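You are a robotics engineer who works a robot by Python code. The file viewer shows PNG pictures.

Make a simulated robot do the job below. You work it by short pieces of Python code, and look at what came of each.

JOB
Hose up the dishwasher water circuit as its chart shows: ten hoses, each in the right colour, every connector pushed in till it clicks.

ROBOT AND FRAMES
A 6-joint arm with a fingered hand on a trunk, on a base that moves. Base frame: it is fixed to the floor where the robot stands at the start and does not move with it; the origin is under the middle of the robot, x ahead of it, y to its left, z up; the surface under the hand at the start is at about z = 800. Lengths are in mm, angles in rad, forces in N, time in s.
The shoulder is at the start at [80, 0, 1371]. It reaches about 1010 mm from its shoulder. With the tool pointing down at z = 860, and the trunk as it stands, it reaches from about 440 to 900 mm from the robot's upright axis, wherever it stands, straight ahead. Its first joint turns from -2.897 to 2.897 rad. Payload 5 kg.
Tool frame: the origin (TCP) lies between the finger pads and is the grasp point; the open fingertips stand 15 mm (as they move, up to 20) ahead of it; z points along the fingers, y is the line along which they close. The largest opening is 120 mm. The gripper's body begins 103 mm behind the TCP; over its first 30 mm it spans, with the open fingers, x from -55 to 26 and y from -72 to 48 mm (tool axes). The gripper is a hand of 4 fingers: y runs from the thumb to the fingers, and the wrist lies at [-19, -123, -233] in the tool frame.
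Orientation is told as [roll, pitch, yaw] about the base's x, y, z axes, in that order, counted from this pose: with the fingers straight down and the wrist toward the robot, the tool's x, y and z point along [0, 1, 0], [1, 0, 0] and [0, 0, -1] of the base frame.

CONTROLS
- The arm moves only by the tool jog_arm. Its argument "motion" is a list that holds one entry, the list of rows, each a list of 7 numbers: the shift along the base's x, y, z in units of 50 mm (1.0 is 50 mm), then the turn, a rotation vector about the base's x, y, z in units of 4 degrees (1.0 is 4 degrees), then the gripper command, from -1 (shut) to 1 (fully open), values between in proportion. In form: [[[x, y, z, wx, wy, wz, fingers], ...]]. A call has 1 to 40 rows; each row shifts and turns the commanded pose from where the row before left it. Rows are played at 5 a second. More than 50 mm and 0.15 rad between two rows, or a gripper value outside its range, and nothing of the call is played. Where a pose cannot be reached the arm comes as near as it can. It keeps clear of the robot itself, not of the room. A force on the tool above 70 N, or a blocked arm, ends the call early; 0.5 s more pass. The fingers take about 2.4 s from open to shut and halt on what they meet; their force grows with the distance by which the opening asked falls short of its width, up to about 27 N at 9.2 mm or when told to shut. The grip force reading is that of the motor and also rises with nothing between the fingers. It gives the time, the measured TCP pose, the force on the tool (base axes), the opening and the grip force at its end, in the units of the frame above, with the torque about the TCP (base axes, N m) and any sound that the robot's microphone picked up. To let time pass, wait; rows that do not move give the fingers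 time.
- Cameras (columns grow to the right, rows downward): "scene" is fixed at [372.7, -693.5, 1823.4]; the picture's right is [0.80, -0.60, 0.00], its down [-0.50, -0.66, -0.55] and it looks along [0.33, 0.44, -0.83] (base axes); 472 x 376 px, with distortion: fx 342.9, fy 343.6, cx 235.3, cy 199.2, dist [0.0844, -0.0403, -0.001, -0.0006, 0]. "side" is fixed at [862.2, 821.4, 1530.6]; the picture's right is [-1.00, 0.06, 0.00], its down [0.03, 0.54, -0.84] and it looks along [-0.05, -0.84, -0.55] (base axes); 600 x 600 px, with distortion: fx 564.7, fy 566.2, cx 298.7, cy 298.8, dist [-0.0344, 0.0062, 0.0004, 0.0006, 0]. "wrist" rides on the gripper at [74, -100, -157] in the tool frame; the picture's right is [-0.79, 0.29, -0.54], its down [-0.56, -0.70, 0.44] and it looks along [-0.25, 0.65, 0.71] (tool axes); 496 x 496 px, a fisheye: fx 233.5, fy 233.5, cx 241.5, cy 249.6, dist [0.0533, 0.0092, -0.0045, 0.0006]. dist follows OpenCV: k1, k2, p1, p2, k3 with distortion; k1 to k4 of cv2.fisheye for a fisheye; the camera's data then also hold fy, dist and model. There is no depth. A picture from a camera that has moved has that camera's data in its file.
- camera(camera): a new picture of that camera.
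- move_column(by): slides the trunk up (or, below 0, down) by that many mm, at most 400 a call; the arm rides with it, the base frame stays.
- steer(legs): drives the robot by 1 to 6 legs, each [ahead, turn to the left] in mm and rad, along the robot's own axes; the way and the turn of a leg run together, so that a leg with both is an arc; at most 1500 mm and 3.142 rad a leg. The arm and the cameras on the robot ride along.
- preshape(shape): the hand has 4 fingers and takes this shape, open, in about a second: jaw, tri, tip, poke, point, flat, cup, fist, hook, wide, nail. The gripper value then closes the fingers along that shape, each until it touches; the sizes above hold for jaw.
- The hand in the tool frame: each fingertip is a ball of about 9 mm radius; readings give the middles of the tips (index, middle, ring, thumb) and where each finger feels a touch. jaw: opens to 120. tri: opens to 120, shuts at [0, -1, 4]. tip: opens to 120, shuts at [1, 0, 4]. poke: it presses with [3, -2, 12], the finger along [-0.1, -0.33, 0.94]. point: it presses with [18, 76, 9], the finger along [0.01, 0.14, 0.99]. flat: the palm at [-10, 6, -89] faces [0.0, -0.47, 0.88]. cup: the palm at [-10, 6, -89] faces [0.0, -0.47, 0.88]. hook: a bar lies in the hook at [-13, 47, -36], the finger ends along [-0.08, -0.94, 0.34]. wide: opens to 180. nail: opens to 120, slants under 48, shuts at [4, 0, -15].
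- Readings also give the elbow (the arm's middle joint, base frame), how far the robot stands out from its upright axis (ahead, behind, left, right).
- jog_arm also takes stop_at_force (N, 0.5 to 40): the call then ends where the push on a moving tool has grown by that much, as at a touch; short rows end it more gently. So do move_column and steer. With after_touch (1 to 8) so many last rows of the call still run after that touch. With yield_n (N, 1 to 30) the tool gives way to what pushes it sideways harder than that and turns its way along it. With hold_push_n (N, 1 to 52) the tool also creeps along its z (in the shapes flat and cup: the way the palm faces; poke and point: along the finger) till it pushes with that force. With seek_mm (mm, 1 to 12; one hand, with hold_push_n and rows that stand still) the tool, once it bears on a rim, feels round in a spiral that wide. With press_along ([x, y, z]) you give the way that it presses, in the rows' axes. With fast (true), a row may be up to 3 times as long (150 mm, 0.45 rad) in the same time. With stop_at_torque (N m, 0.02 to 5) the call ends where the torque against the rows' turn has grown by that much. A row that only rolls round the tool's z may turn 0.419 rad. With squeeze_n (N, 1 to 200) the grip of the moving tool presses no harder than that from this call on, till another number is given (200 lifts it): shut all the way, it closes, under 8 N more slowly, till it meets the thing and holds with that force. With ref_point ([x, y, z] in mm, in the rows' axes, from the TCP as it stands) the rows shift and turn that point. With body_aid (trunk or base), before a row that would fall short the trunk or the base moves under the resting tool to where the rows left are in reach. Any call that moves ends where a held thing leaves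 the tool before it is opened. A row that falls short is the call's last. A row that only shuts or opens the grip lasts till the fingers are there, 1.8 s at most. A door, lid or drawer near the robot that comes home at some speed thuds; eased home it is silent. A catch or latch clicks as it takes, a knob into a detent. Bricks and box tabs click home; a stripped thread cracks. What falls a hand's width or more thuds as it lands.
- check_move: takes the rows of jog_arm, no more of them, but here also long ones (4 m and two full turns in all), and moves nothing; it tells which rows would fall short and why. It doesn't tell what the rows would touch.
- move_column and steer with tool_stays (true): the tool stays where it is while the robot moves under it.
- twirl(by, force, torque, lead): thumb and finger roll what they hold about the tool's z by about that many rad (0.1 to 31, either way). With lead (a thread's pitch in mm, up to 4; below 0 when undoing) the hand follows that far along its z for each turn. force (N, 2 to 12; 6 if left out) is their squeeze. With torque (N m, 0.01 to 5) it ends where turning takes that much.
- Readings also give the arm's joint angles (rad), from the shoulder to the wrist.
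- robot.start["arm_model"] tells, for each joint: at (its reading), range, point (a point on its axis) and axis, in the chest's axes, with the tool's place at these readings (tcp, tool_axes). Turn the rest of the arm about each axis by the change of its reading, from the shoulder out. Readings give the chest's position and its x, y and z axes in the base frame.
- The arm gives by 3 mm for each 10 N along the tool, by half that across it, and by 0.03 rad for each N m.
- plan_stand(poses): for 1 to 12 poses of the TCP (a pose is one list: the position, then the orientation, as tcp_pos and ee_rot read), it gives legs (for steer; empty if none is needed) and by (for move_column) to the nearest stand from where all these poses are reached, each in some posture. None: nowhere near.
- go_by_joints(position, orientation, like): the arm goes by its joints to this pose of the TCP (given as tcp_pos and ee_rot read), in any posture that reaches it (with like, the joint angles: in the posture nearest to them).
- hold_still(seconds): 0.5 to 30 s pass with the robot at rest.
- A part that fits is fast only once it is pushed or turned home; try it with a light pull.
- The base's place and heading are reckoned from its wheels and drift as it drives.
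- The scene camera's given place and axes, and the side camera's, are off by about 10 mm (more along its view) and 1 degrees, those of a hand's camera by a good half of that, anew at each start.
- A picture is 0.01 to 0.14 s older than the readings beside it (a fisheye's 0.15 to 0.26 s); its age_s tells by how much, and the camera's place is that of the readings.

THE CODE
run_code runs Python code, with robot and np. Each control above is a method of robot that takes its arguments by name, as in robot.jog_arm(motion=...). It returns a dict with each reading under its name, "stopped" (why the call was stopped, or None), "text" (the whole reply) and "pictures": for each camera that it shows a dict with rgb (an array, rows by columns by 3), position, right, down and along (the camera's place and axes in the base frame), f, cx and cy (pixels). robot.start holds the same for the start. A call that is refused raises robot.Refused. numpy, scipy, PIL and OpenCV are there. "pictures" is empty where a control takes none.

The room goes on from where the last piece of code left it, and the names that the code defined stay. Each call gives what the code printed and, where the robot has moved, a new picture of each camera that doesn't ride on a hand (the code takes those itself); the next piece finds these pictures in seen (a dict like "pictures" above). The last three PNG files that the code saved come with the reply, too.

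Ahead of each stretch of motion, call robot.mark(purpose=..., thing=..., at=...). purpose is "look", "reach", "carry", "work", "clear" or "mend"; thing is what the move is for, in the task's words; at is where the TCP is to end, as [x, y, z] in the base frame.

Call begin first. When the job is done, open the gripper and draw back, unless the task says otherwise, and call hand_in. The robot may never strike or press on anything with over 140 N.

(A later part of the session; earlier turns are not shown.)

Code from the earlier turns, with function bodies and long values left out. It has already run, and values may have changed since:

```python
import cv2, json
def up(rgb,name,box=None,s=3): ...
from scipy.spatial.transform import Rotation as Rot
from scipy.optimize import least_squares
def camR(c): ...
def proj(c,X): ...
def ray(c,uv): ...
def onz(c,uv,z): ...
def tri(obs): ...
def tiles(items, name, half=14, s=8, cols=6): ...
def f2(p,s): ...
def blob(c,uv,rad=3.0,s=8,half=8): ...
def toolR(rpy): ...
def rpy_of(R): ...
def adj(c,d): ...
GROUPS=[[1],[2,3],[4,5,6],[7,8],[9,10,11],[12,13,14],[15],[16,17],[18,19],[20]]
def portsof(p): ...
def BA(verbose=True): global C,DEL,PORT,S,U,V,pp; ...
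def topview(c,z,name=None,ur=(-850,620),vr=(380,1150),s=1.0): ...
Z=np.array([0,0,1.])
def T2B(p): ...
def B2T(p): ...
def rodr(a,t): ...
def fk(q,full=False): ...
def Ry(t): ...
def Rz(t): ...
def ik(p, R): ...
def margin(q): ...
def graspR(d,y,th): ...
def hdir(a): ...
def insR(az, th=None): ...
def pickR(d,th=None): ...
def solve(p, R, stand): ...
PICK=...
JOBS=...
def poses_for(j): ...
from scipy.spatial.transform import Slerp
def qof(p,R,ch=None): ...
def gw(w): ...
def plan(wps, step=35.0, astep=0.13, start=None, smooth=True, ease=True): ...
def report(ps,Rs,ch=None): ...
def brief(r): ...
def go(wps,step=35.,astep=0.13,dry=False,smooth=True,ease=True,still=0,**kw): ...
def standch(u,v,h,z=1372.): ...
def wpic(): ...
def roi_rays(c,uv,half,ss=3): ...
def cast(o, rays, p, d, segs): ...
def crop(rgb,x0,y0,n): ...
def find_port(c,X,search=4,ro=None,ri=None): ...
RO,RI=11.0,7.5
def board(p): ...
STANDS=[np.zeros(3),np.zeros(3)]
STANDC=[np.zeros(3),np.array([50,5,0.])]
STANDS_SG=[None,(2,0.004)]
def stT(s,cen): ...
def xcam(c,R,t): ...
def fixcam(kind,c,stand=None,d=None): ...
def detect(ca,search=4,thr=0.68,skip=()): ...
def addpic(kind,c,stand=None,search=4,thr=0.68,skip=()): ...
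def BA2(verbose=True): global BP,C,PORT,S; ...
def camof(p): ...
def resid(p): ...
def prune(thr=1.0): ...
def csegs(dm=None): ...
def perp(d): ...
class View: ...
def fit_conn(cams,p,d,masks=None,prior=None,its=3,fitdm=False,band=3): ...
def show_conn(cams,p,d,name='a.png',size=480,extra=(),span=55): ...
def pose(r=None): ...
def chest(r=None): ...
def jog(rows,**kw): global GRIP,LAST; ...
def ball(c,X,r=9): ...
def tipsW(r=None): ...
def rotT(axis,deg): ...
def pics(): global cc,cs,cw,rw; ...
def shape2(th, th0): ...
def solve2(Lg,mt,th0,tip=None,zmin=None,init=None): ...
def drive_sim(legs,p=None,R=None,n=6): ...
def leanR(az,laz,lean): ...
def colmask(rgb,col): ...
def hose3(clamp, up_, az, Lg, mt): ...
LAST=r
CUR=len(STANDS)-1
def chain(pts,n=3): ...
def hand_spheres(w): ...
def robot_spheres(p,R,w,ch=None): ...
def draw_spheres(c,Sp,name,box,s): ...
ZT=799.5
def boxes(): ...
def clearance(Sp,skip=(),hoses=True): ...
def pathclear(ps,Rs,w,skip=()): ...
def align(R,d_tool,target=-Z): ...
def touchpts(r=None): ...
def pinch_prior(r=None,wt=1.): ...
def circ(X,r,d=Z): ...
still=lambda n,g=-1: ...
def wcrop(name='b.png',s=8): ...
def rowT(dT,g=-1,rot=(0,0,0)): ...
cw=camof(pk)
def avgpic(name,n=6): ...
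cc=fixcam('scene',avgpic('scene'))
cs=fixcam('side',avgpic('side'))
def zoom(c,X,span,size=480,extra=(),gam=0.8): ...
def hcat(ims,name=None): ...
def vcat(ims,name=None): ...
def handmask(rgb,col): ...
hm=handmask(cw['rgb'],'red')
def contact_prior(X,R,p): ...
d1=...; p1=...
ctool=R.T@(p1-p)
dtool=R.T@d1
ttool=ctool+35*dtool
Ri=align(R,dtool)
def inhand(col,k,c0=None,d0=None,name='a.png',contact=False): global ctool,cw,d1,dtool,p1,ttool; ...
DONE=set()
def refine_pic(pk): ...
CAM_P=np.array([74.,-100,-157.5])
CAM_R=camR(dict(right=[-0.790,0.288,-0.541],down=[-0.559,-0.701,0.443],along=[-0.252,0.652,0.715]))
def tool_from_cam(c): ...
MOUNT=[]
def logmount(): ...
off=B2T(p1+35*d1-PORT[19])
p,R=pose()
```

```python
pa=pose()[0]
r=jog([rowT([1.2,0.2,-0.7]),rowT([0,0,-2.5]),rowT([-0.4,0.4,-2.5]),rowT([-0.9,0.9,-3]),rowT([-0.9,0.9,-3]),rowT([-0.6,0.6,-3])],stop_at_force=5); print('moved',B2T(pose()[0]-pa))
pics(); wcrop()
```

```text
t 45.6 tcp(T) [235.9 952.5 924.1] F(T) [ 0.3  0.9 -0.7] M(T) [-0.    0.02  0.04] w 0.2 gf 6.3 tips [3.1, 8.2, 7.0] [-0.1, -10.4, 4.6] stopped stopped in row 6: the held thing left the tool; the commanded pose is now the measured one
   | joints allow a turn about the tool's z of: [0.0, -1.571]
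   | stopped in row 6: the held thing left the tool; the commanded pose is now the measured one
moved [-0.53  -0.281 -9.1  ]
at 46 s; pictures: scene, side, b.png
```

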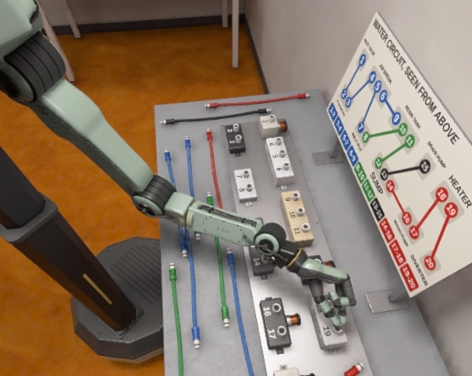

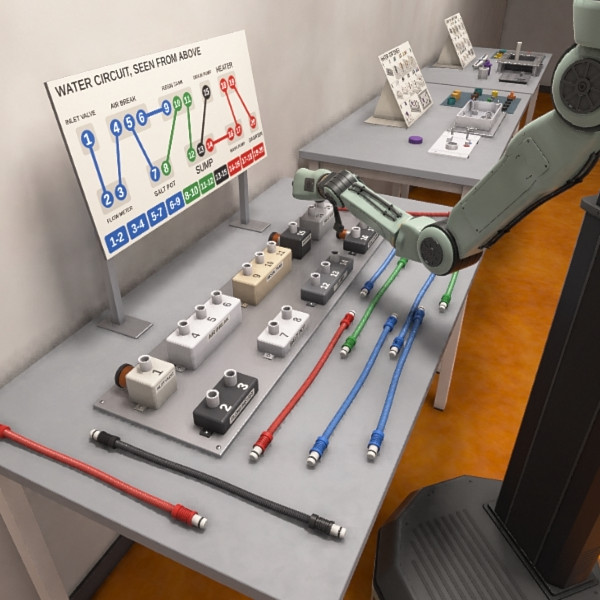

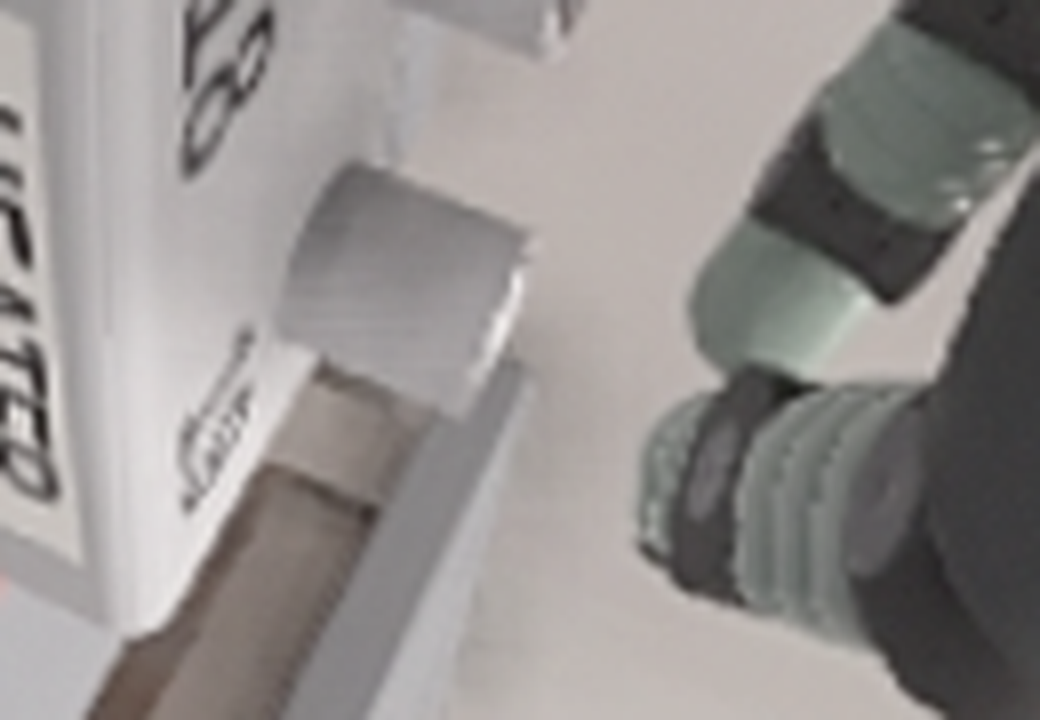

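```python
pics(); up(cw['rgb'],'a.png',s=2)
vcat([topview(cs,812,ur=(100,620),vr=(440,1060),s=1.2),]).save('b.png')
hcat([zoom(cc,T2B([380,920,815]),120,size=600),zoom(cs,T2B([430,650,815]),220,size=600)],'c.png');
```

```text
at 46 s; pictures: a.png, b.png, c.png
```

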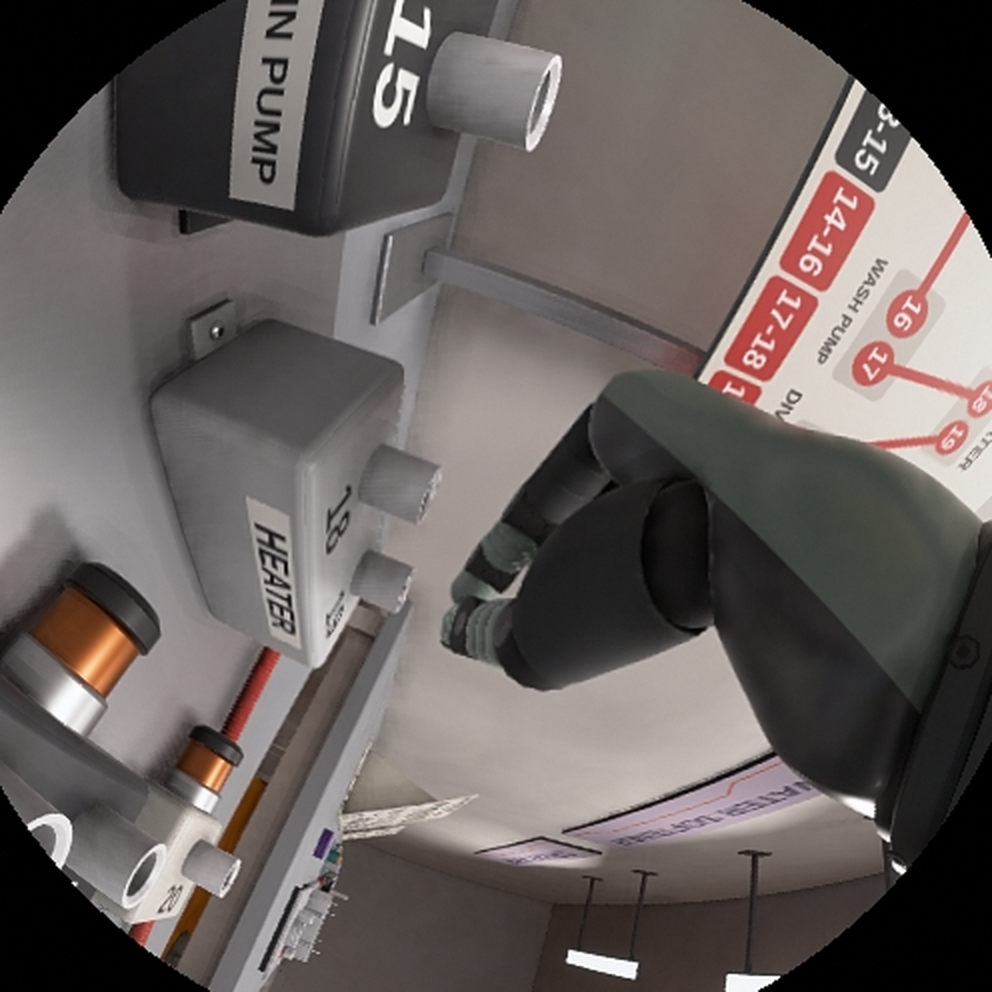

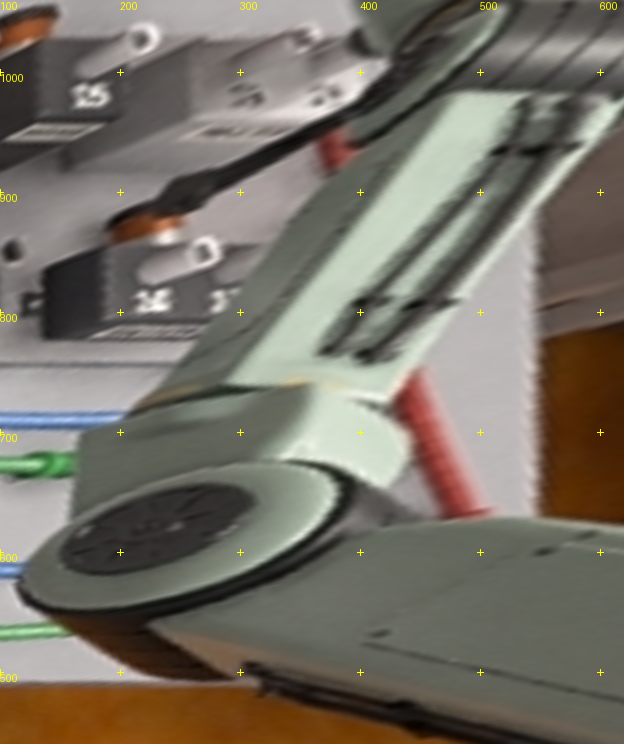

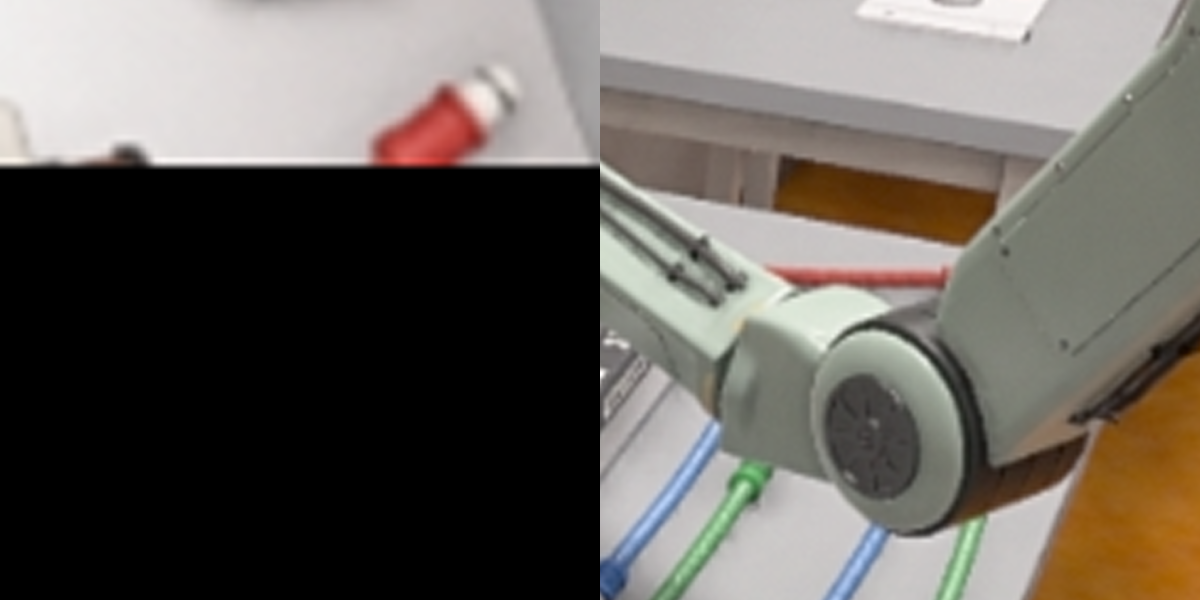

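```python
pf,df=fit_conn([cc],onz(cc,(352,371),816.5)[0],hdir(113),prior=lambda P_,D_:np.r_[(P_[2]-816.5)/0.1,D_[2]/0.003]); print(B2T(pf),B2T(df))
show_conn([cc],pf,df,'a.png')
T1=np.radians(78); T2=np.radians(65)
def poses_for(j):
    h,a,b=j; (u,v),az=PICK[h]; out=[('pick',T2B([u,v,815]),pickR(hdir(az),T1)),('pickup',T2B([u,v,870]),pickR(hdir(az),T1))]
    out.append(('in1',PORT[a]+[0,0,18],insR(175,T1)))
    out.append(('in1up',PORT[a]+[0,0,120],insR(175,T1)))
    pb=B2T(PORT[b])
    out.append(('g2',T2B([pb[0]+10,700,835]),rotT(U,-30)@insR(230,T2)))
    out.append(('in2',PORT[b]+[0,0,18],insR(230,T2)))
    return out
PICK['R2']=(tuple(B2T(pf)[:2]),113)
def best_z(p,R,u,v,h):
    ok=[]
    for zc in (1222,1272,1322,1372,1422,1472,1522):
        q=solve(p,R,(u,v,h,zc))
        if q is not None and margin(q)>0.08 and q[1]>-0.4: ok.append(zc)
    return set(ok)
for stand in [(-202,272,90),(-202,272,70),(-160,320,70),(-130,300,90),(-130,330,90),(-202,272,135),(-330,280,135),(-400,250,135)]:
    print(stand,'shoulder',B2T(T2B([stand[0],stand[1],0])+80*hdir(stand[2]))[:2].round())
    for j in JOBS:
        zs=[best_z(p,R,*stand) for n,p,R in poses_for(j)]; al=set.intersection(*zs)
        print('   ',j,(min(al),max(al)) if al else [(n,(min(z),max(z)) if z else None) for (n,_,_),z in zip(poses_for(j),zs)])
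```

```text
[341.965 979.219 816.488] [-0.403  0.915  0.   ]
(-202, 272, 90) shoulder [-202.  352.]
    ('R2', 19, 20) (1222, 1272)
    ('R1', 18, 17) (1272, 1472)
    ('R3', 16, 14) (1222, 1422)
    ('K', 15, 13) (1272, 1522)
    ('G2', 11, 12) (1522, 1522)
    ('G1', 10, 8) [('pick', None), ('pickup', None), ('in1', (1222, 1472)), ('in1up', (1222, 1522)), ('g2', (1322, 1522)), ('in2', (1222, 1522))]
    ('B4', 9, 6) (1322, 1472)
    ('B3', 5, 7) [('pick', None), ('pickup', None), ('in1', (1222, 1322)), ('in1up', (1222, 1422)), ('g2', (1272, 1522)), ('in2', (1222, 1522))]
    ('B1', 4, 3) (1272, 1272)
    ('B2', 1, 2) [('pick', (1322, 1522)), ('pickup', (1372, 1422)), ('in1', None), ('in1up', None), ('g2', (1222, 1522)), ('in2', (1222, 1522))]
(-202, 272, 70) shoulder [-175.  347.]
    ('R2', 19, 20) (1222, 1322)
    ('R1', 18, 17) (1222, 1472)
    ('R3', 16, 14) (1272, 1422)
    ('K', 15, 13) (1322, 1522)
    ('G2', 11, 12) [('pick', (1372, 1522)), ('pickup', (1422, 1522)), ('in1', (1222, 1472)), ('in1up', (1222, 1522)), ('g2', (1322, 1522)), ('in2', (1222, 1472))]
    ('G1', 10, 8) [('pick', None), ('pickup', None), ('in1', (1222, 1472)), ('in1up', (1222, 1522)), ('g2', (1322, 1522)), ('in2', (1222, 1522))]
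    ('B4', 9, 6) (1322, 1472)
    ('B3', 5, 7) [('pick', None), ('pickup', None), ('in1', (1222, 1322)), ('in1up', (1222, 1422)), ('g2', (1272, 1522)), ('in2', (1222, 1522))]
    ('B1', 4, 3) [('pick', (1222, 1522)), ('pickup', (1272, 1522)), ('in1', (1222, 1222)), ('in1up', (1222, 1322)), ('g2', (1222, 1522)), ('in2', (1222, 1522))]
    ('B2', 1, 2) [('pick', (1272, 1522)), ('pickup', (1322, 1522)), ('in1', None), ('in1up', None), ('g2', (1222, 1522)), ('in2', (1222, 1522))]
(-160, 320, 70) shoulder [-133.  395.]
    ('R2', 19, 20) (1222, 1422)
    ('R1', 18, 17) (1272, 1472)
    ('R3', 16, 14) (1322, 1322)
    ('K', 15, 13) [('pick', (1222, 1522)), ('pickup', (1222, 1522)), ('in1', (1222, 1522)), ('in1up', (1222, 1522)), ('g2', None), ('in2', None)]
    ('G2', 11, 12) [('pick', None), ('pickup', None), ('in1', (1222, 1522)), ('in1up', (1222, 1522)), ('g2', None), ('in2', None)]
    ('G1', 10, 8) [('pick', None), ('pickup', None), ('in1', (1222, 1522)), ('in1up', (1222, 1522)), ('g2', (1322, 1522)), ('in2', (1222, 1522))]
    ('B4', 9, 6) (1322, 1472)
    ('B3', 5, 7) [('pick', None), ('pickup', None), ('in1', (1222, 1322)), ('in1up', (1222, 1422)), ('g2', (1272, 1522)), ('in2', (1222, 1522))]
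    ('B1', 4, 3) [('pick', (1222, 1522)), ('pickup', (1322, 1522)), ('in1', (1222, 1222)), ('in1up', (1222, 1322)), ('g2', (1272, 1522)), ('in2', (1222, 1522))]
    ('B2', 1, 2) [('pick', (1272, 1522)), ('pickup', (1322, 1522)), ('in1', None), ('in1up', None), ('g2', (1222, 1522)), ('in2', (1222, 1522))]
(-130, 300, 90) shoulder [-130.  380.]
    ('R2', 19, 20) (1222, 1422)
    ('R1', 18, 17) (1272, 1522)
    ('R3', 16, 14) (1322, 1372)
    ('K', 15, 13) [('pick', (1222, 1522)), ('pickup', (1222, 1522)), ('in1', (1222, 1522)), ('in1up', (1222, 1522)), ('g2', None), ('in2', (1272, 1522))]
    ('G2', 11, 12) [('pick', None), ('pickup', None), ('in1', (1222, 1522)), ('in1up', (1222, 1522)), ('g2', None), ('in2', (1272, 1272))]
    ('G1', 10, 8) [('pick', None), ('pickup', None), ('in1', (1222, 1472)), ('in1up', (1222, 1522)), ('g2', (1322, 1522)), ('in2', (1222, 1522))]
    ('B4', 9, 6) (1322, 1472)
    ('B3', 5, 7) [('pick', None), ('pickup', None), ('in1', (1222, 1272)), ('in1up', (1222, 1372)), ('g2', (1222, 1522)), ('in2', (1222, 1522))]
    ('B1', 4, 3) [('pick', (1222, 1522)), ('pickup', (1272, 1522)), ('in1', None), ('in1up', (1222, 1272)), ('g2', (1272, 1522)), ('in2', (1222, 1522))]
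    ('B2', 1, 2) [('pick', (1272, 1522)), ('pickup', (1322, 1522)), ('in1', None), ('in1up', None), ('g2', (1222, 1522)), ('in2', (1222, 1522))]
(-130, 330, 90) shoulder [-130.  410.]
    ('R2', 19, 20) (1272, 1472)
    ('R1', 18, 17) (1272, 1472)
    ('R3', 16, 14) [('pick', (1222, 1422)), ('pickup', (1222, 1472)), ('in1', (1222, 1522)), ('in1up', (1222, 1522)), ('g2', None), ('in2', (1272, 1522))]
    ('K', 15, 13) [('pick', (1222, 1522)), ('pickup', (1222, 1522)), ('in1', (1222, 1522)), ('in1up', (1222, 1522)), ('g2', None), ('in2', None)]
    ('G2', 11, 12) [('pick', None), ('pickup', None), ('in1', (1222, 1522)), ('in1up', (1222, 1522)), ('g2', None), ('in2', None)]
    ('G1', 10, 8) [('pick', None), ('pickup', None), ('in1', (1222, 1522)), ('in1up', (1222, 1522)), ('g2', (1322, 1322)), ('in2', (1222, 1522))]
    ('B4', 9, 6) (1322, 1472)
    ('B3', 5, 7) [('pick', None), ('pickup', None), ('in1', (1222, 1322)), ('in1up', (1222, 1422)), ('g2', (1272, 1522)), ('in2', (1222, 1522))]
    ('B1', 4, 3) [('pick', (1272, 1522)), ('pickup', (1322, 1522)), ('in1', (1222, 1222)), ('in1up', (1222, 1322)), ('g2', (1272, 1522)), ('in2', (1222, 1522))]
    ('B2', 1, 2) [('pick', (1322, 1522)), ('pickup', (1372, 1522)), ('in1', None), ('in1up', None), ('g2', (1272, 1522)), ('in2', (1222, 1522))]
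(-202, 272, 135) shoulder [-259.  329.]
    ('R2', 19, 20) [('pick', None), ('pickup', None), ('in1', (1222, 1422)), ('in1up', (1222, 1522)), ('g2', (1222, 1422)), ('in2', (1222, 1372))]
    ('R1', 18, 17) (1272, 1422)
    ('R3', 16, 14) (1222, 1472)
    ('K', 15, 13) (1272, 1472)
    ('G2', 11, 12) (1422, 1472)
    ('G1', 10, 8) (1322, 1472)
    ('B4', 9, 6) (1322, 1472)
    ('B3', 5, 7) [('pick', None), ('pickup', None), ('in1', (1222, 1372)), ('in1up', (1222, 1472)), ('g2', (1272, 1522)), ('in2', (1222, 1522))]
    ('B1', 4, 3) (1322, 1322)
    ('B2', 1, 2) [('pick', None), ('pickup', None), ('in1', None), ('in1up', None), ('g2', (1222, 1522)), ('in2', (1222, 1522))]
(-330, 280, 135) shoulder [-387.  337.]
    ('R2', 19, 20) [('pick', None), ('pickup', None), ('in1', (1222, 1322)), ('in1up', (1222, 1422)), ('g2', None), ('in2', None)]
    ('R1', 18, 17) (1322, 1372)
    ('R3', 16, 14) (1322, 1472)
    ('K', 15, 13) (1372, 1472)
    ('G2', 11, 12) (1422, 1472)
    ('G1', 10, 8) (1322, 1472)
    ('B4', 9, 6) (1322, 1472)
    ('B3', 5, 7) (1372, 1472)
    ('B1', 4, 3) [('pick', None), ('pickup', None), ('in1', (1222, 1422)), ('in1up', (1222, 1522)), ('g2', (1272, 1522)), ('in2', (1222, 1522))]
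    ('B2', 1, 2) [('pick', None), ('pickup', None), ('in1', (1222, 1322)), ('in1up', (1222, 1422)), ('g2', (1222, 1522)), ('in2', (1222, 1522))]
(-400, 250, 135) shoulder [-457.  307.]
    ('R2', 19, 20) [('pick', None), ('pickup', None), ('in1', None), ('in1up', (1222, 1272)), ('g2', None), ('in2', None)]
    ('R1', 18, 17) [('pick', (1222, 1522)), ('pickup', (1272, 1522)), ('in1', (1222, 1272)), ('in1up', (1222, 1372)), ('g2', (1222, 1272)), ('in2', (1222, 1222))]
    ('R3', 16, 14) (1372, 1422)
    ('K', 15, 13) [('pick', (1372, 1522)), ('pickup', (1422, 1522)), ('in1', (1222, 1372)), ('in1up', (1222, 1472)), ('g2', (1222, 1522)), ('in2', (1222, 1472))]
    ('G2', 11, 12) (1372, 1422)
    ('G1', 10, 8) (1322, 1472)
    ('B4', 9, 6) (1272, 1472)
    ('B3', 5, 7) (1372, 1422)
    ('B1', 4, 3) [('pick', None), ('pickup', None), ('in1', (1222, 1422)), ('in1up', (1222, 1522)), ('g2', (1272, 1522)), ('in2', (1222, 1522))]
    ('B2', 1, 2) [('pick', None), ('pickup', None), ('in1', (1222, 1372)), ('in1up', (1222, 1472)), ('g2', (1222, 1522)), ('in2', (1222, 1522))]
at 46 s; pictures: a.png
```

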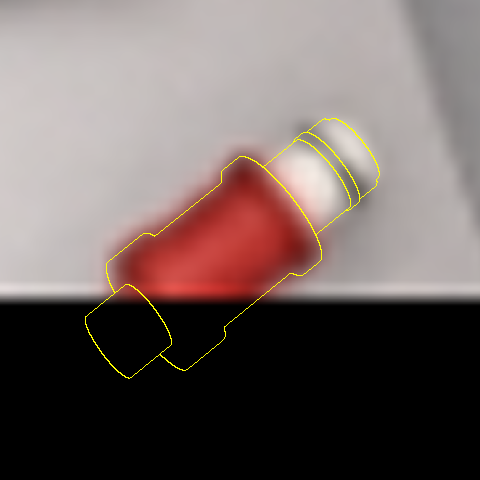

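```python
def hand_spheres(w):
    h=w/2; Sp=[]
    for x,xm in ((10,12),(-12,-12)): Sp+=chain([(x,h+9,5,9),(x,h+16,-14,10),((x+xm)/2,34+h*0.4,-42,11),(xm,34,-88,13)])
    Sp+=chain([(0,-h-9,4,9),(0,-h-21,-14,10),(0,-42-h*0.4,-45,14),(-3,-45,-95,18)])
    Sp+=chain([(-36,34,-90,12),(-35,36,-48,11),(-33,10,-45,10),(-33,-9,-64,9)],2)
    for x in (-42,-15,11): Sp+=chain([(x,28,-100,18),(x,-45,-140,20)],3)
    Sp+=[(-19,-62,-152,40),(-19,-85,-182,42),(-19,-123,-233,55),(77,-106,-164,19),(52,-100,-168,10),(30,-92,-170,10)]
    return np.array(Sp,float)
def slerp(Ra,Rb,t): return Slerp([0,1],Rot.from_matrix([Ra,Rb]))(t).as_matrix()
Rp=pickR(df,T1); p,R=pose()
hov=T2B([290,940,955]); Rh=slerp(R,Rp,0.85)
wps=[(p+Z*22,slerp(R,Rh,0.15),gw(20)),(hov,Rh,gw(40))]
rows,ps,Rs=plan(wps,30,0.12); report(ps,Rs); print(pathclear(ps,Rs,40),clearance(robot_spheres(hov,Rh,120))[:3])
o,Rc=drive_sim([[0,-1.13]],hov,Rh,4)
for zc in (1372,1340,1310):
    ch=(np.r_[o[:2],zc],Rc); print(zc,qof(hov,Rh,ch),qof(pf+Z*55,Rp,ch),qof(pf+Z*4,Rp,ch))
print(clearance(robot_spheres(pf+Z*4,Rp,34,ch))[:4])
```

```text
14 rows; qmin [ 1.31  0.49  0.96 -0.53 -1.07 -0.75] qmax [ 1.48  0.85  1.25 -0.21 -0.51  0.32] max dq 0.11
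[(23.9, 'port19', 'sph0', 'row0'), (37.3, 'port18', 'sph4', 'row0'), (43.0, 'blk18', 'sph0', 'row0'), (50.1, 'port14', 'sph52', 'row0')] [(55.9, 'port19', 20), (65.4, 'blk18', 20), (66.1, 'port18', 20)]
[-202.  271. 1372.] 118 [ 1.19  0.78  1.1  -0.21 -1.14  0.31]
[-202.  271. 1372.] 102 [ 0.89  0.72  1.21 -0.21 -1.19  0.31]
[-202.  271. 1372.] 86 [ 0.58  0.68  1.28 -0.23 -1.23  0.33]
[-202.  271. 1372.] 69 [ 0.26  0.65  1.33 -0.25 -1.26  0.36]
1372 [ 0.261  0.654  1.33  -0.251 -1.263  0.358] [ 0.33   0.874  0.684 -0.157 -0.9    0.593] [ 0.33   1.     0.268 -0.214 -0.614  0.671]
1340 [ 0.261  0.683  1.376 -0.246 -1.335  0.339] [ 0.33   0.862  0.801 -0.146 -1.003  0.574] [ 0.33   0.892  0.592 -0.168 -0.826  0.609]
1310 [ 0.261  0.714  1.411 -0.243 -1.399  0.323] [ 0.33   0.865  0.883 -0.139 -1.088  0.56 ] [ 0.33   0.868  0.729 -0.153 -0.937  0.586]
[(-2.4, 'board', 10), (4.6, 'table', 10), (6.0, 'blk18', 26), (32.0, 'port19', 26)]
at 46 s; pictures: none, as the robot has not moved
```

```python
robot.mark(purpose='mend',thing='red hose that slipped',at=(pf+Z*4).tolist())
r=go(wps,step=30,astep=0.12,squeeze_n=200)
r=robot.preshape(shape='tri'); LAST=r; GRIP=1.0; brief(r); print(r['fingertips'])
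pics(); up(cw['rgb'],'a.png',s=2); hcat([zoom(cs,pose()[0]+Z*60,170,size=650),zoom(cc,pose()[0]+Z*60,170,size=650)],'b.png');
```

```text
14 rows; qmin [ 1.31  0.49  0.96 -0.53 -1.07 -0.75] qmax [ 1.48  0.85  1.25 -0.21 -0.51  0.32] max dq 0.11
t 49.0 tcp(T) [289.2 940.2 956.3] F(T) [-0.8  0.7 -0.1] M(T) [-0.   -0.04  0.05] w 36.8 gf 0.0 tips [-0.1, 28.4, 4.7] [-0.5, -29.8, 2.6] stopped None
   | joints allow a turn about the tool's z of: [0.698, -1.047]
   err(T) [-0.8  0.2  1.3] rot [-0.    -0.001  0.002] q [1.477, 0.843, 0.0, 0.963, -0.206, -1.07, 0.314]
t 49.9 tcp(T) [289.  940.1 956. ] F(T) [-0.6 -0.3 -1. ] M(T) [ 0.    0.01 -0.01] w 114.1 gf 0.0 tips [11.3, 67.8, 3.9] [0.4, -68.8, 3.0] stopped None
[[11.3, 67.8, 3.9], [-12.3, 60.7, 5.5], [-33.2, -8.3, -65.0], [0.4, -68.8, 3.0]]
at 50 s; pictures: scene, side, a.png, b.png
```

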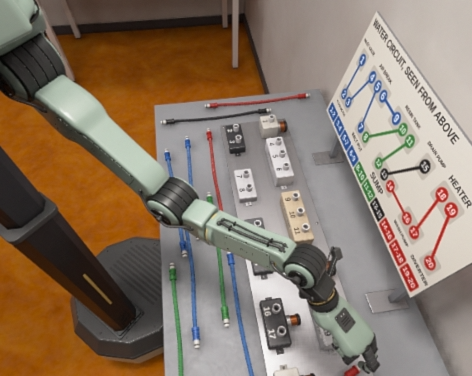

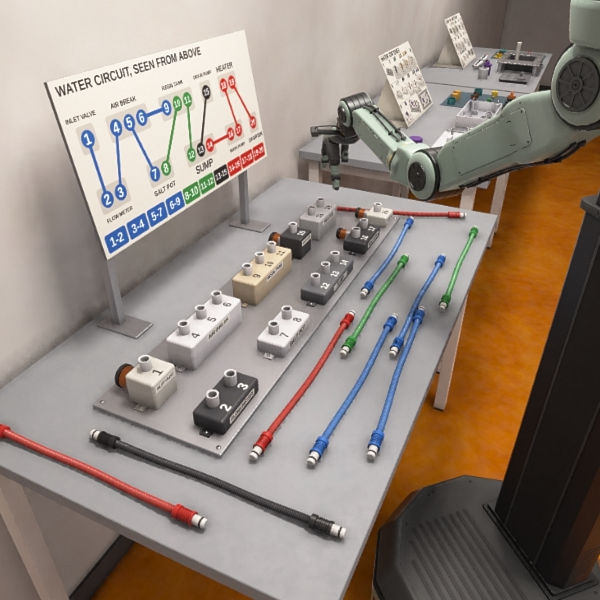

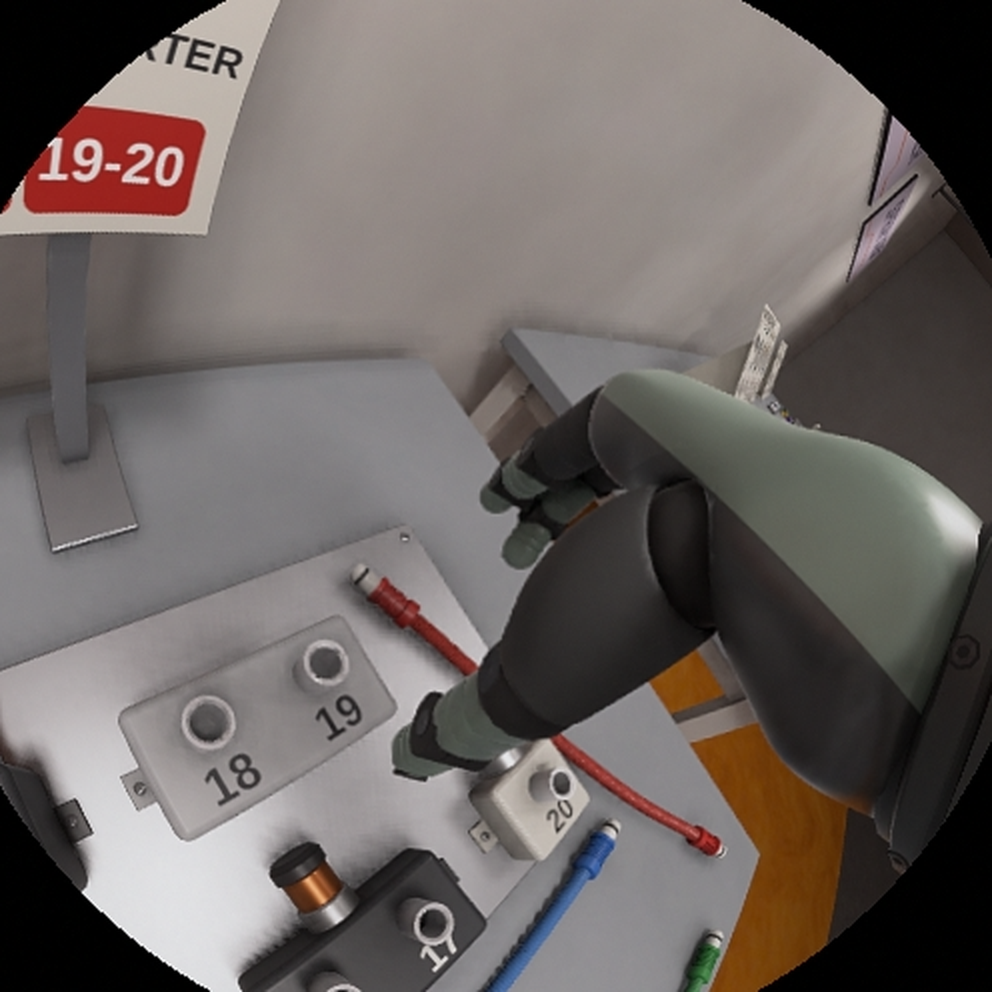

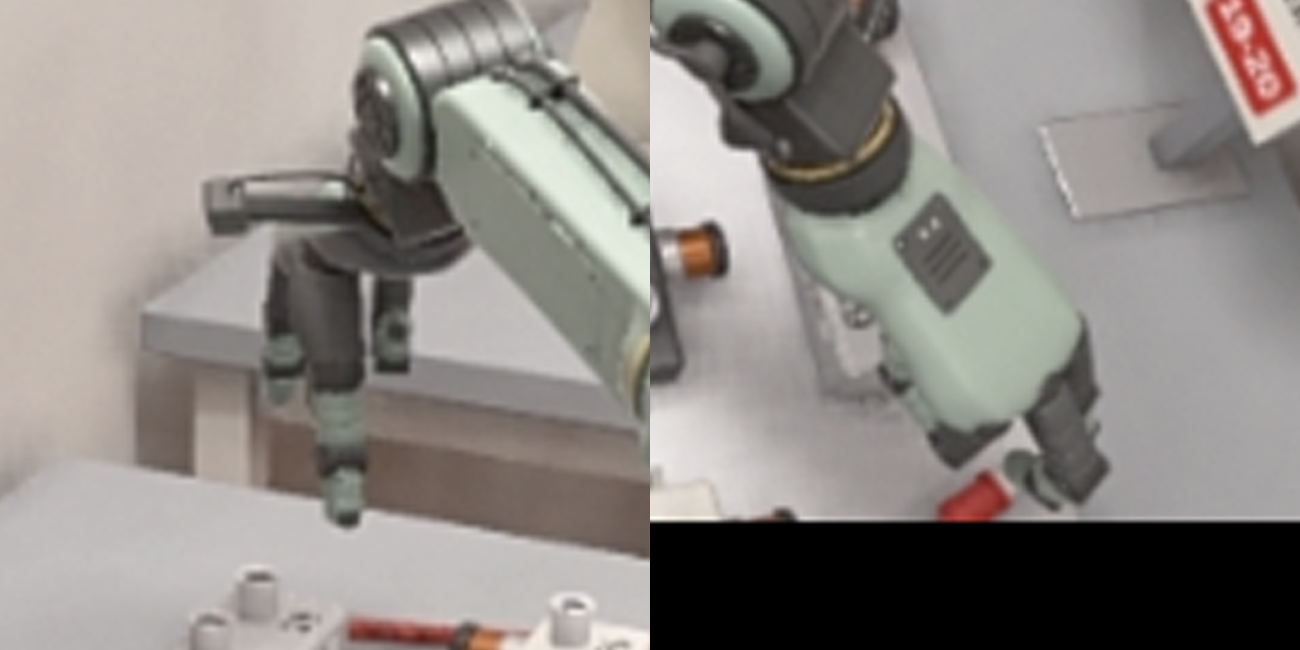

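```python
logmount(); pk=addpic('wrist',rw,thr=0.6); print(list(pk['obs'])); prune(); BA2(False); cwA=camof(pk); pkA=pk
r=robot.steer(legs=[[0,-1.13]],tool_stays=True); LAST=r; brief(r); print(r['robot x, y, heading'])
r=robot.move_column(by=-45); LAST=r; brief(r); print(r['chest position'])
def newstand(sg=(6,0.012)):
    global CUR
    Rr,t=stT(STANDS[CUR],STANDC[CUR]); cen=np.r_[LAST['chest position'][:2],0]; sh=Rr@cen+t-cen
    STANDS.append(STANDS[CUR].copy()); STANDC.append(STANDC[CUR].copy()); STANDS_SG.append(sg); CUR=len(STANDS)-1
newstand((8,0.02))
pics(); logmount(); pk=addpic('wrist',rw,search=12,thr=0.6); print(list(pk['obs']),resid(pk)); up(cw['rgb'],'a.png',s=1.5)
```

```text
mount [  73.555 -100.974 -157.791   -0.001   -0.001    0.003] 3
[17, 18, 19, 20]
drop wrist 17 [ 1.7 -1.4]
drop wrist 18 [ 2.3 -1.2]
drop wrist 19 [ 2.1 -1.4]
drop wrist 20 [ 1.2 -1.4]
t 59.4 tcp(T) [277.2 949.1 955.5] F(T) [1.4 0.8 0.5] M(T) [ 0.02 -0.01  0.02] w 114.7 gf 0.0 tips [11.1, 68.6, 4.2] [0.1, -69.6, 1.5] stopped None
[332.1, 47.9, -0.835]
t 60.5 tcp(T) [278.  949.5 912.7] F(T) [ 0.5 -0.3 -0.5] M(T) [-0.01 -0.   -0.01] w 114.7 gf 0.1 tips [11.1, 68.6, 4.2] [0.1, -69.6, 1.5] stopped None
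[331.0, 48.3, 1327.8]
mount [  73.73  -101.037 -157.668   -0.001   -0.001    0.002] 4
[17, 18, 19, 20] {17: array([-1.919, -0.292]), 18: array([-4.226, -1.612]), 19: array([-3.344, -2.149]), 20: array([-1.033, -1.159])}
at 61 s; pictures: scene, side, a.png
```

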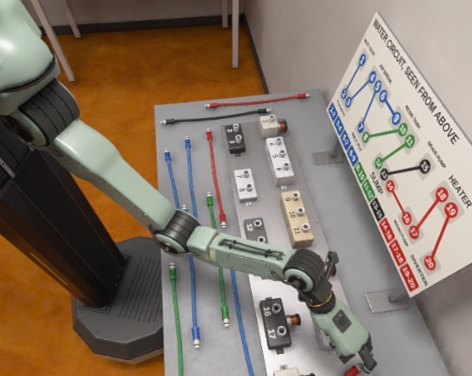

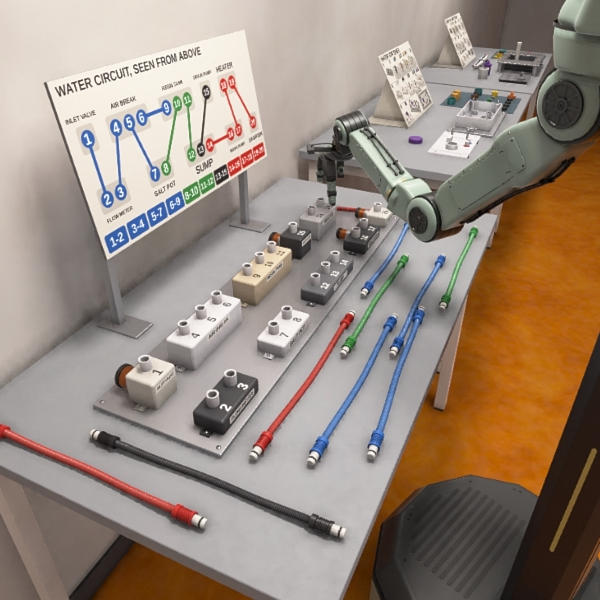

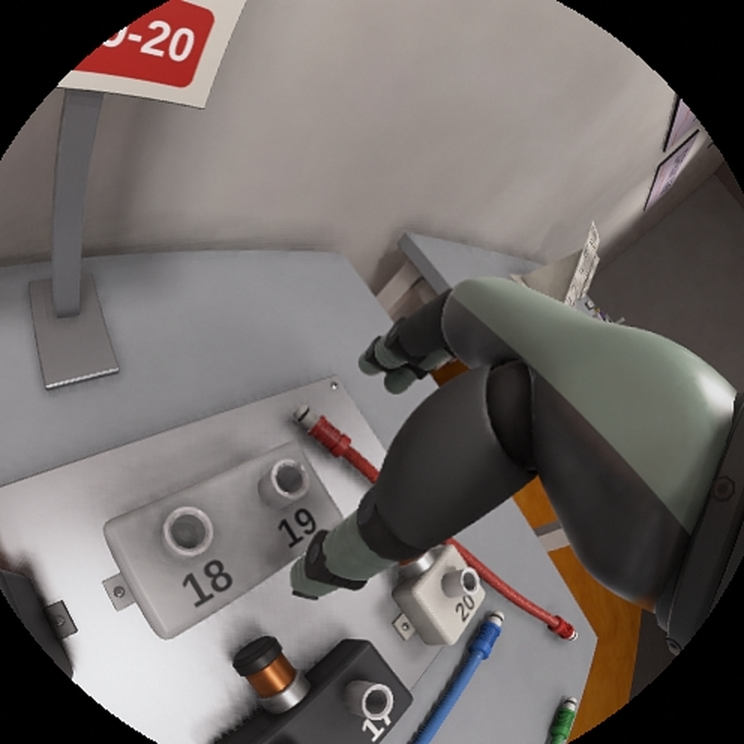

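```python
pkA['obs']=detect(camof(pkA),4,0.6); BA2(); prune(); cw=camof(pk); cwA=camof(pkA); pics(); cw=camof(pk)
pf,df=fit_conn([cw,cwA,cc],pf,df,prior=lambda P_,D_:np.r_[D_[2]/0.003]); print(B2T(pf),B2T(df))
show_conn([cw,cwA,cc],pf,df,'a.png'); print(B2T(pose()[0]))
```

```text
rms 0.5 wrist [ 4.77  -1.594  4.783 -0.006  0.    -0.003] +- [0.485 0.628 0.764 0.001 0.001 0.001] 
board [  -2.063  764.198 -294.375  865.266   27.919  139.924    0.999] [-103.314  812.38   865.266] +- [1.271 1.043 0.537] 
stands [array([0., 0., 0.]), array([-0.674,  0.719, -0.002]), array([ 3.941,  2.013, -0.008]), array([ 2.731,  3.115, -0.013])] 
d [[ 0.019  0.171  0.007  0.001 -0.    -0.   ]
 [ 0.025  0.229 -0.285  0.001  0.     0.001]
 [-0.334  0.241 -0.1    0.001  0.     0.   ]
 [-0.274  0.276  0.313  0.     0.001 -0.001]]
[343.316 977.406 820.753] [-0.381  0.925  0.001]
[282.031 946.334 912.7  ]
at 61 s; pictures: a.png
```

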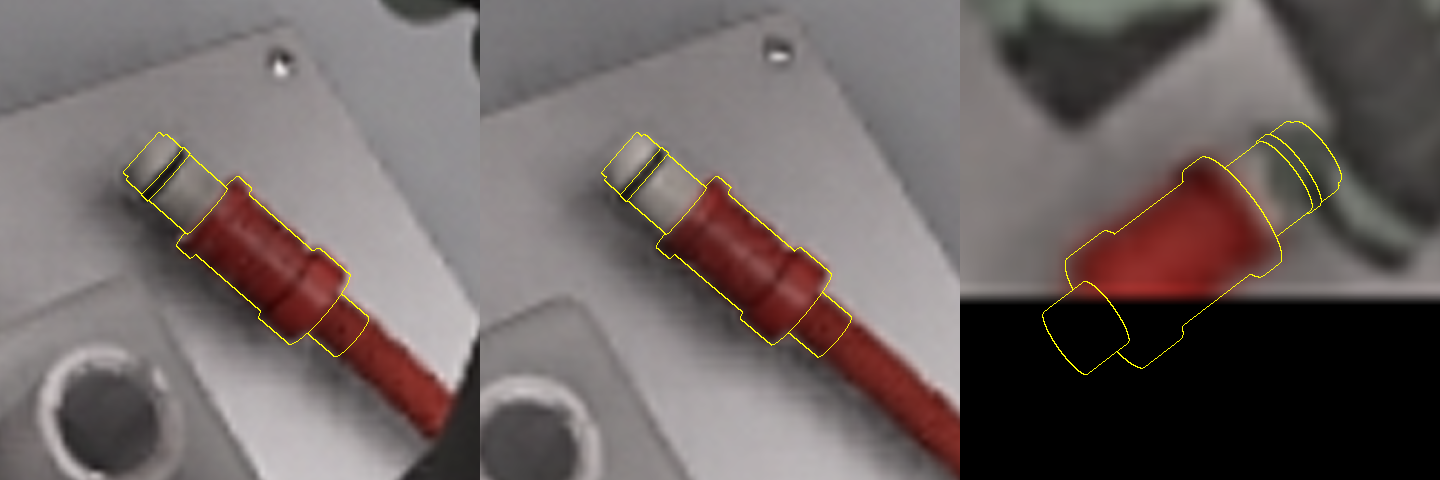

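```python
def boxes():
    B={}
    for g in GROUPS:
        a,b=B2T(PORT[g[0]]),B2T(PORT[g[-1]]); B['blk%d'%g[0]]=(a[0]-34,b[0]+34,a[1]-41,a[1]+22,ZT,a[2]-22)
        if g[0] in (1,15,16,20): m=(a+b)/2; B['sol%d'%g[0]]=(m[0]-18,m[0]+18,m[1]+22,m[1]+66,ZT,m[2]-22)
        for k in g: c=B2T(PORT[k]); B['port%d'%k]=(c[0]-10,c[0]+10,c[1]-10,c[1]+10,ZT,c[2])
    B['table']=(-780,560,492,1250,700,ZT); B['board']=(-615,402,754,1030,700,ZT+10); B['chart']=(-440,235,1105,1250,990,1330); B['post1']=(-410,-360,1105,1150,800,1000); B['post2']=(140,190,1105,1150,800,1000); B['wall']=(-2000,2000,1240,1400,0,2500)
    return B
PIN=np.array([-0.3,-0.7,4.0])
for k in (19,18,15,11,10,6,16):
    for th in (78,84,90):
        s=''
        for az in ((165,170,175,180,190,200) if k!=16 else (170,180,200,220,240,260)):
            R=insR(az,np.radians(th)); p=PORT[k]+Z*19-R@PIN
            c=clearance(robot_spheres(p,R,12),skip=('port%d'%k,))[0]; s+=f' | {az}: {c[0]:.0f} {c[1]} s{c[2]}'
        print(k,th,s)
print(len(hand_spheres(12)))
```

```text
19 78  | 165: -5 blk15 s52 | 170: 12 blk15 s52 | 175: 22 blk18 s0 | 180: 16 blk12 s52 | 190: 12 port18 s5 | 200: 7 port18 s5
19 84  | 165: -4 blk15 s52 | 170: 11 port15 s48 | 175: 14 blk12 s52 | 180: 7 blk12 s52 | 190: 9 port18 s7 | 200: -1 blk16 s52
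19 90  | 165: -2 blk15 s52 | 170: 3 port15 s48 | 175: 6 board s52 | 180: 6 board s52 | 190: 5 port18 s7 | 200: -11 blk16 s52
18 78  | 165: -5 blk9 s52 | 170: 13 blk9 s52 | 175: 14 port15 s46 | 180: 7 port14 s52 | 190: -13 port14 s52 | 200: 9 blk12 s52
18 84  | 165: -2 blk9 s52 | 170: 2 port15 s47 | 175: 2 port15 s46 | 180: -2 blk12 s52 | 190: -14 port14 s52 | 200: -7 blk12 s52
18 90  | 165: -10 port15 s47 | 170: -11 port15 s47 | 175: -11 port15 s47 | 180: -11 port15 s46 | 190: -19 blk12 s52 | 200: -10 port15 s45
15 78  | 165: -6 blk9 s52 | 170: 12 blk9 s52 | 175: 14 port11 s46 | 180: 7 port12 s52 | 190: -13 port12 s52 | 200: -0 port13 s52
15 84  | 165: -4 blk9 s52 | 170: 2 port11 s47 | 175: 2 port11 s46 | 180: -3 blk12 s52 | 190: -14 port12 s52 | 200: -9 blk12 s52
15 90  | 165: -10 port11 s47 | 170: -11 port11 s47 | 175: -11 port11 s47 | 180: -11 port11 s46 | 190: -19 blk12 s52 | 200: -19 blk12 s52
11 78  | 165: 0 blk4 s52 | 170: 16 port9 s47 | 175: 14 port9 s46 | 180: 8 port8 s52 | 190: 10 blk7 s52 | 200: 7 port10 s5
11 84  | 165: 3 port9 s47 | 170: 2 port9 s47 | 175: 2 port9 s46 | 180: -3 blk7 s52 | 190: -4 blk7 s52 | 200: 1 port9 s45
11 90  | 165: -10 port9 s47 | 170: -11 port9 s47 | 175: -11 port9 s47 | 180: -11 port9 s46 | 190: -10 port9 s45 | 200: -10 port9 s45
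10 78  | 165: -6 blk4 s52 | 170: 12 blk4 s52 | 175: 22 blk7 s52 | 180: 8 port7 s52 | 190: -7 port8 s52 | 200: -7 port8 s52
10 84  | 165: -4 blk4 s52 | 170: 12 blk4 s52 | 175: 11 blk7 s52 | 180: -3 blk7 s52 | 190: -14 port8 s52 | 200: -10 port8 s52
10 90  | 165: -3 blk4 s52 | 170: 6 board s52 | 175: 6 board s52 | 180: -6 blk7 s52 | 190: -19 blk7 s52 | 200: -19 blk7 s52
6 78  | 165: -5 blk1 s52 | 170: 13 blk1 s52 | 175: 14 port4 s46 | 180: 7 port3 s52 | 190: -7 port3 s52 | 200: 7 port5 s5
6 84  | 165: -2 blk1 s52 | 170: 2 port4 s47 | 175: 2 port4 s46 | 180: -3 blk2 s52 | 190: -9 blk2 s52 | 200: 0 blk2 s52
6 90  | 165: -10 port4 s47 | 170: -11 port4 s47 | 175: -11 port4 s47 | 180: -11 port4 s46 | 190: -19 blk2 s52 | 200: -10 port4 s45
16 78  | 170: 12 blk12 s52 | 180: 18 port14 s47 | 200: 22 blk16 s0 | 220: 22 blk16 s0 | 240: 22 blk16 s0 | 260: 22 blk16 s0
16 84  | 170: 2 board s52 | 180: 6 port14 s47 | 200: 6 table s52 | 220: 6 table s52 | 240: 6 table s52 | 260: 6 table s52
16 90  | 170: -12 table s52 | 180: -12 table s52 | 200: -12 table s52 | 220: -12 table s52 | 240: -12 table s52 | 260: -12 table s52
55
at 61 s; pictures: none, as the robot has not moved
```

```python
T1=np.radians(79); GOFF=4.5
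def pick_pose(pc,dc,th=None,roll=2.):
    dh=dc.copy(); dh[2]=0; dh/=np.linalg.norm(dh); R=pickR(dh,T1 if th is None else th)
    R=rodr(dh,np.radians(roll))@R
    if (R[:,1][2])<0: R=rodr(dh,-2*np.radians(roll))@R     # fingers' side a little higher, thumb lower
    return pc-GOFF*dh-R@PIN,R
tg,Rp=pick_pose(pf,df); p,R=pose(); print(B2T(tg),B2T(Rp.T))
wps=[(T2B([312,958,916]),slerp(R,Rp,0.7),gw(55)),(tg+Z*55+T2B([-3,0,0]),Rp,gw(33)),(tg+Z*20,Rp,gw(30))]
rows,ps,Rs=plan(wps,14,0.08); print([ (clearance(robot_spheres(a,b,(g+1)*60+25))[0]) for a,b,g in zip(ps,Rs,rows[:,6])],clearance(robot_spheres(tg,Rp,30))[:4])
robot.mark(purpose='mend',thing='red hose that slipped',at=tg.tolist())
r=go(wps,step=14,astep=0.08,still=1); print(r['fingertips'])
pics(); logmount(); tp=tipsW()
p2,d2=fit_conn([cw,cwA],pf,df,masks=[handmask(cw['rgb'],'red'),None],prior=lambda P_,D_:np.r_[D_[2]/0.003,(P_[2]-820.6)/0.2]); print(B2T(p2),B2T(d2))
show_conn([cw,cs],p2,d2,'a.png',size=600,extra=[ball(cw,tp[i]) for i in (0,1,3)]);
```

```text
[345.728 973.027 824.758] [[-0.38   0.905  0.191]
 [ 0.924  0.381  0.035]
 [-0.041  0.189 -0.981]]
[(22.4, 'blk18', 20), (14.2, 'port19', 20), (11.7, 'port19', 20), (18.3, 'port19', 21), (18.7, 'blk18', 20), (16.8, 'blk18', 20), (14.8, 'blk18', 22), (10.6, 'blk18', 23), (9.1, 'blk18', 24), (7.8, 'blk18', 25)] [(-0.1, 'board', 10), (9.3, 'blk18', 26), (9.9, 'table', 10), (33.3, 'port19', 26)]
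10 rows; qmin [ 0.27  0.68  0.81 -0.24 -1.27  0.39] qmax [ 0.34  0.83  1.3  -0.19 -0.96  0.61] max dq 0.08
t 63.7 tcp(T) [345.3 971.6 843.7] F(T) [-0.5  0.4 -0.2] M(T) [-0.01  0.   -0.02] w 29.9 gf 0.0 tips [10.7, 24.2, 4.8] [0.0, -24.6, 2.9] stopped None
   | joints allow a turn about the tool's z of: [0.524, -0.873]
   err(T) [-0.4 -1.4 -1.1] rot [ 0.003 -0.     0.002] q [0.34, 0.829, 0.0, 0.806, -0.197, -0.96, 0.609]
[[10.7, 24.2, 4.8], [-11.6, 24.9, 5.1], [-33.2, -8.3, -65.0], [0.0, -24.6, 2.9]]
mount [  73.747 -100.637 -157.668   -0.001   -0.001    0.002] 5
[344.587 976.359 820.309] [-0.366  0.93  -0.   ]
at 64 s; pictures: scene, side, a.png
```

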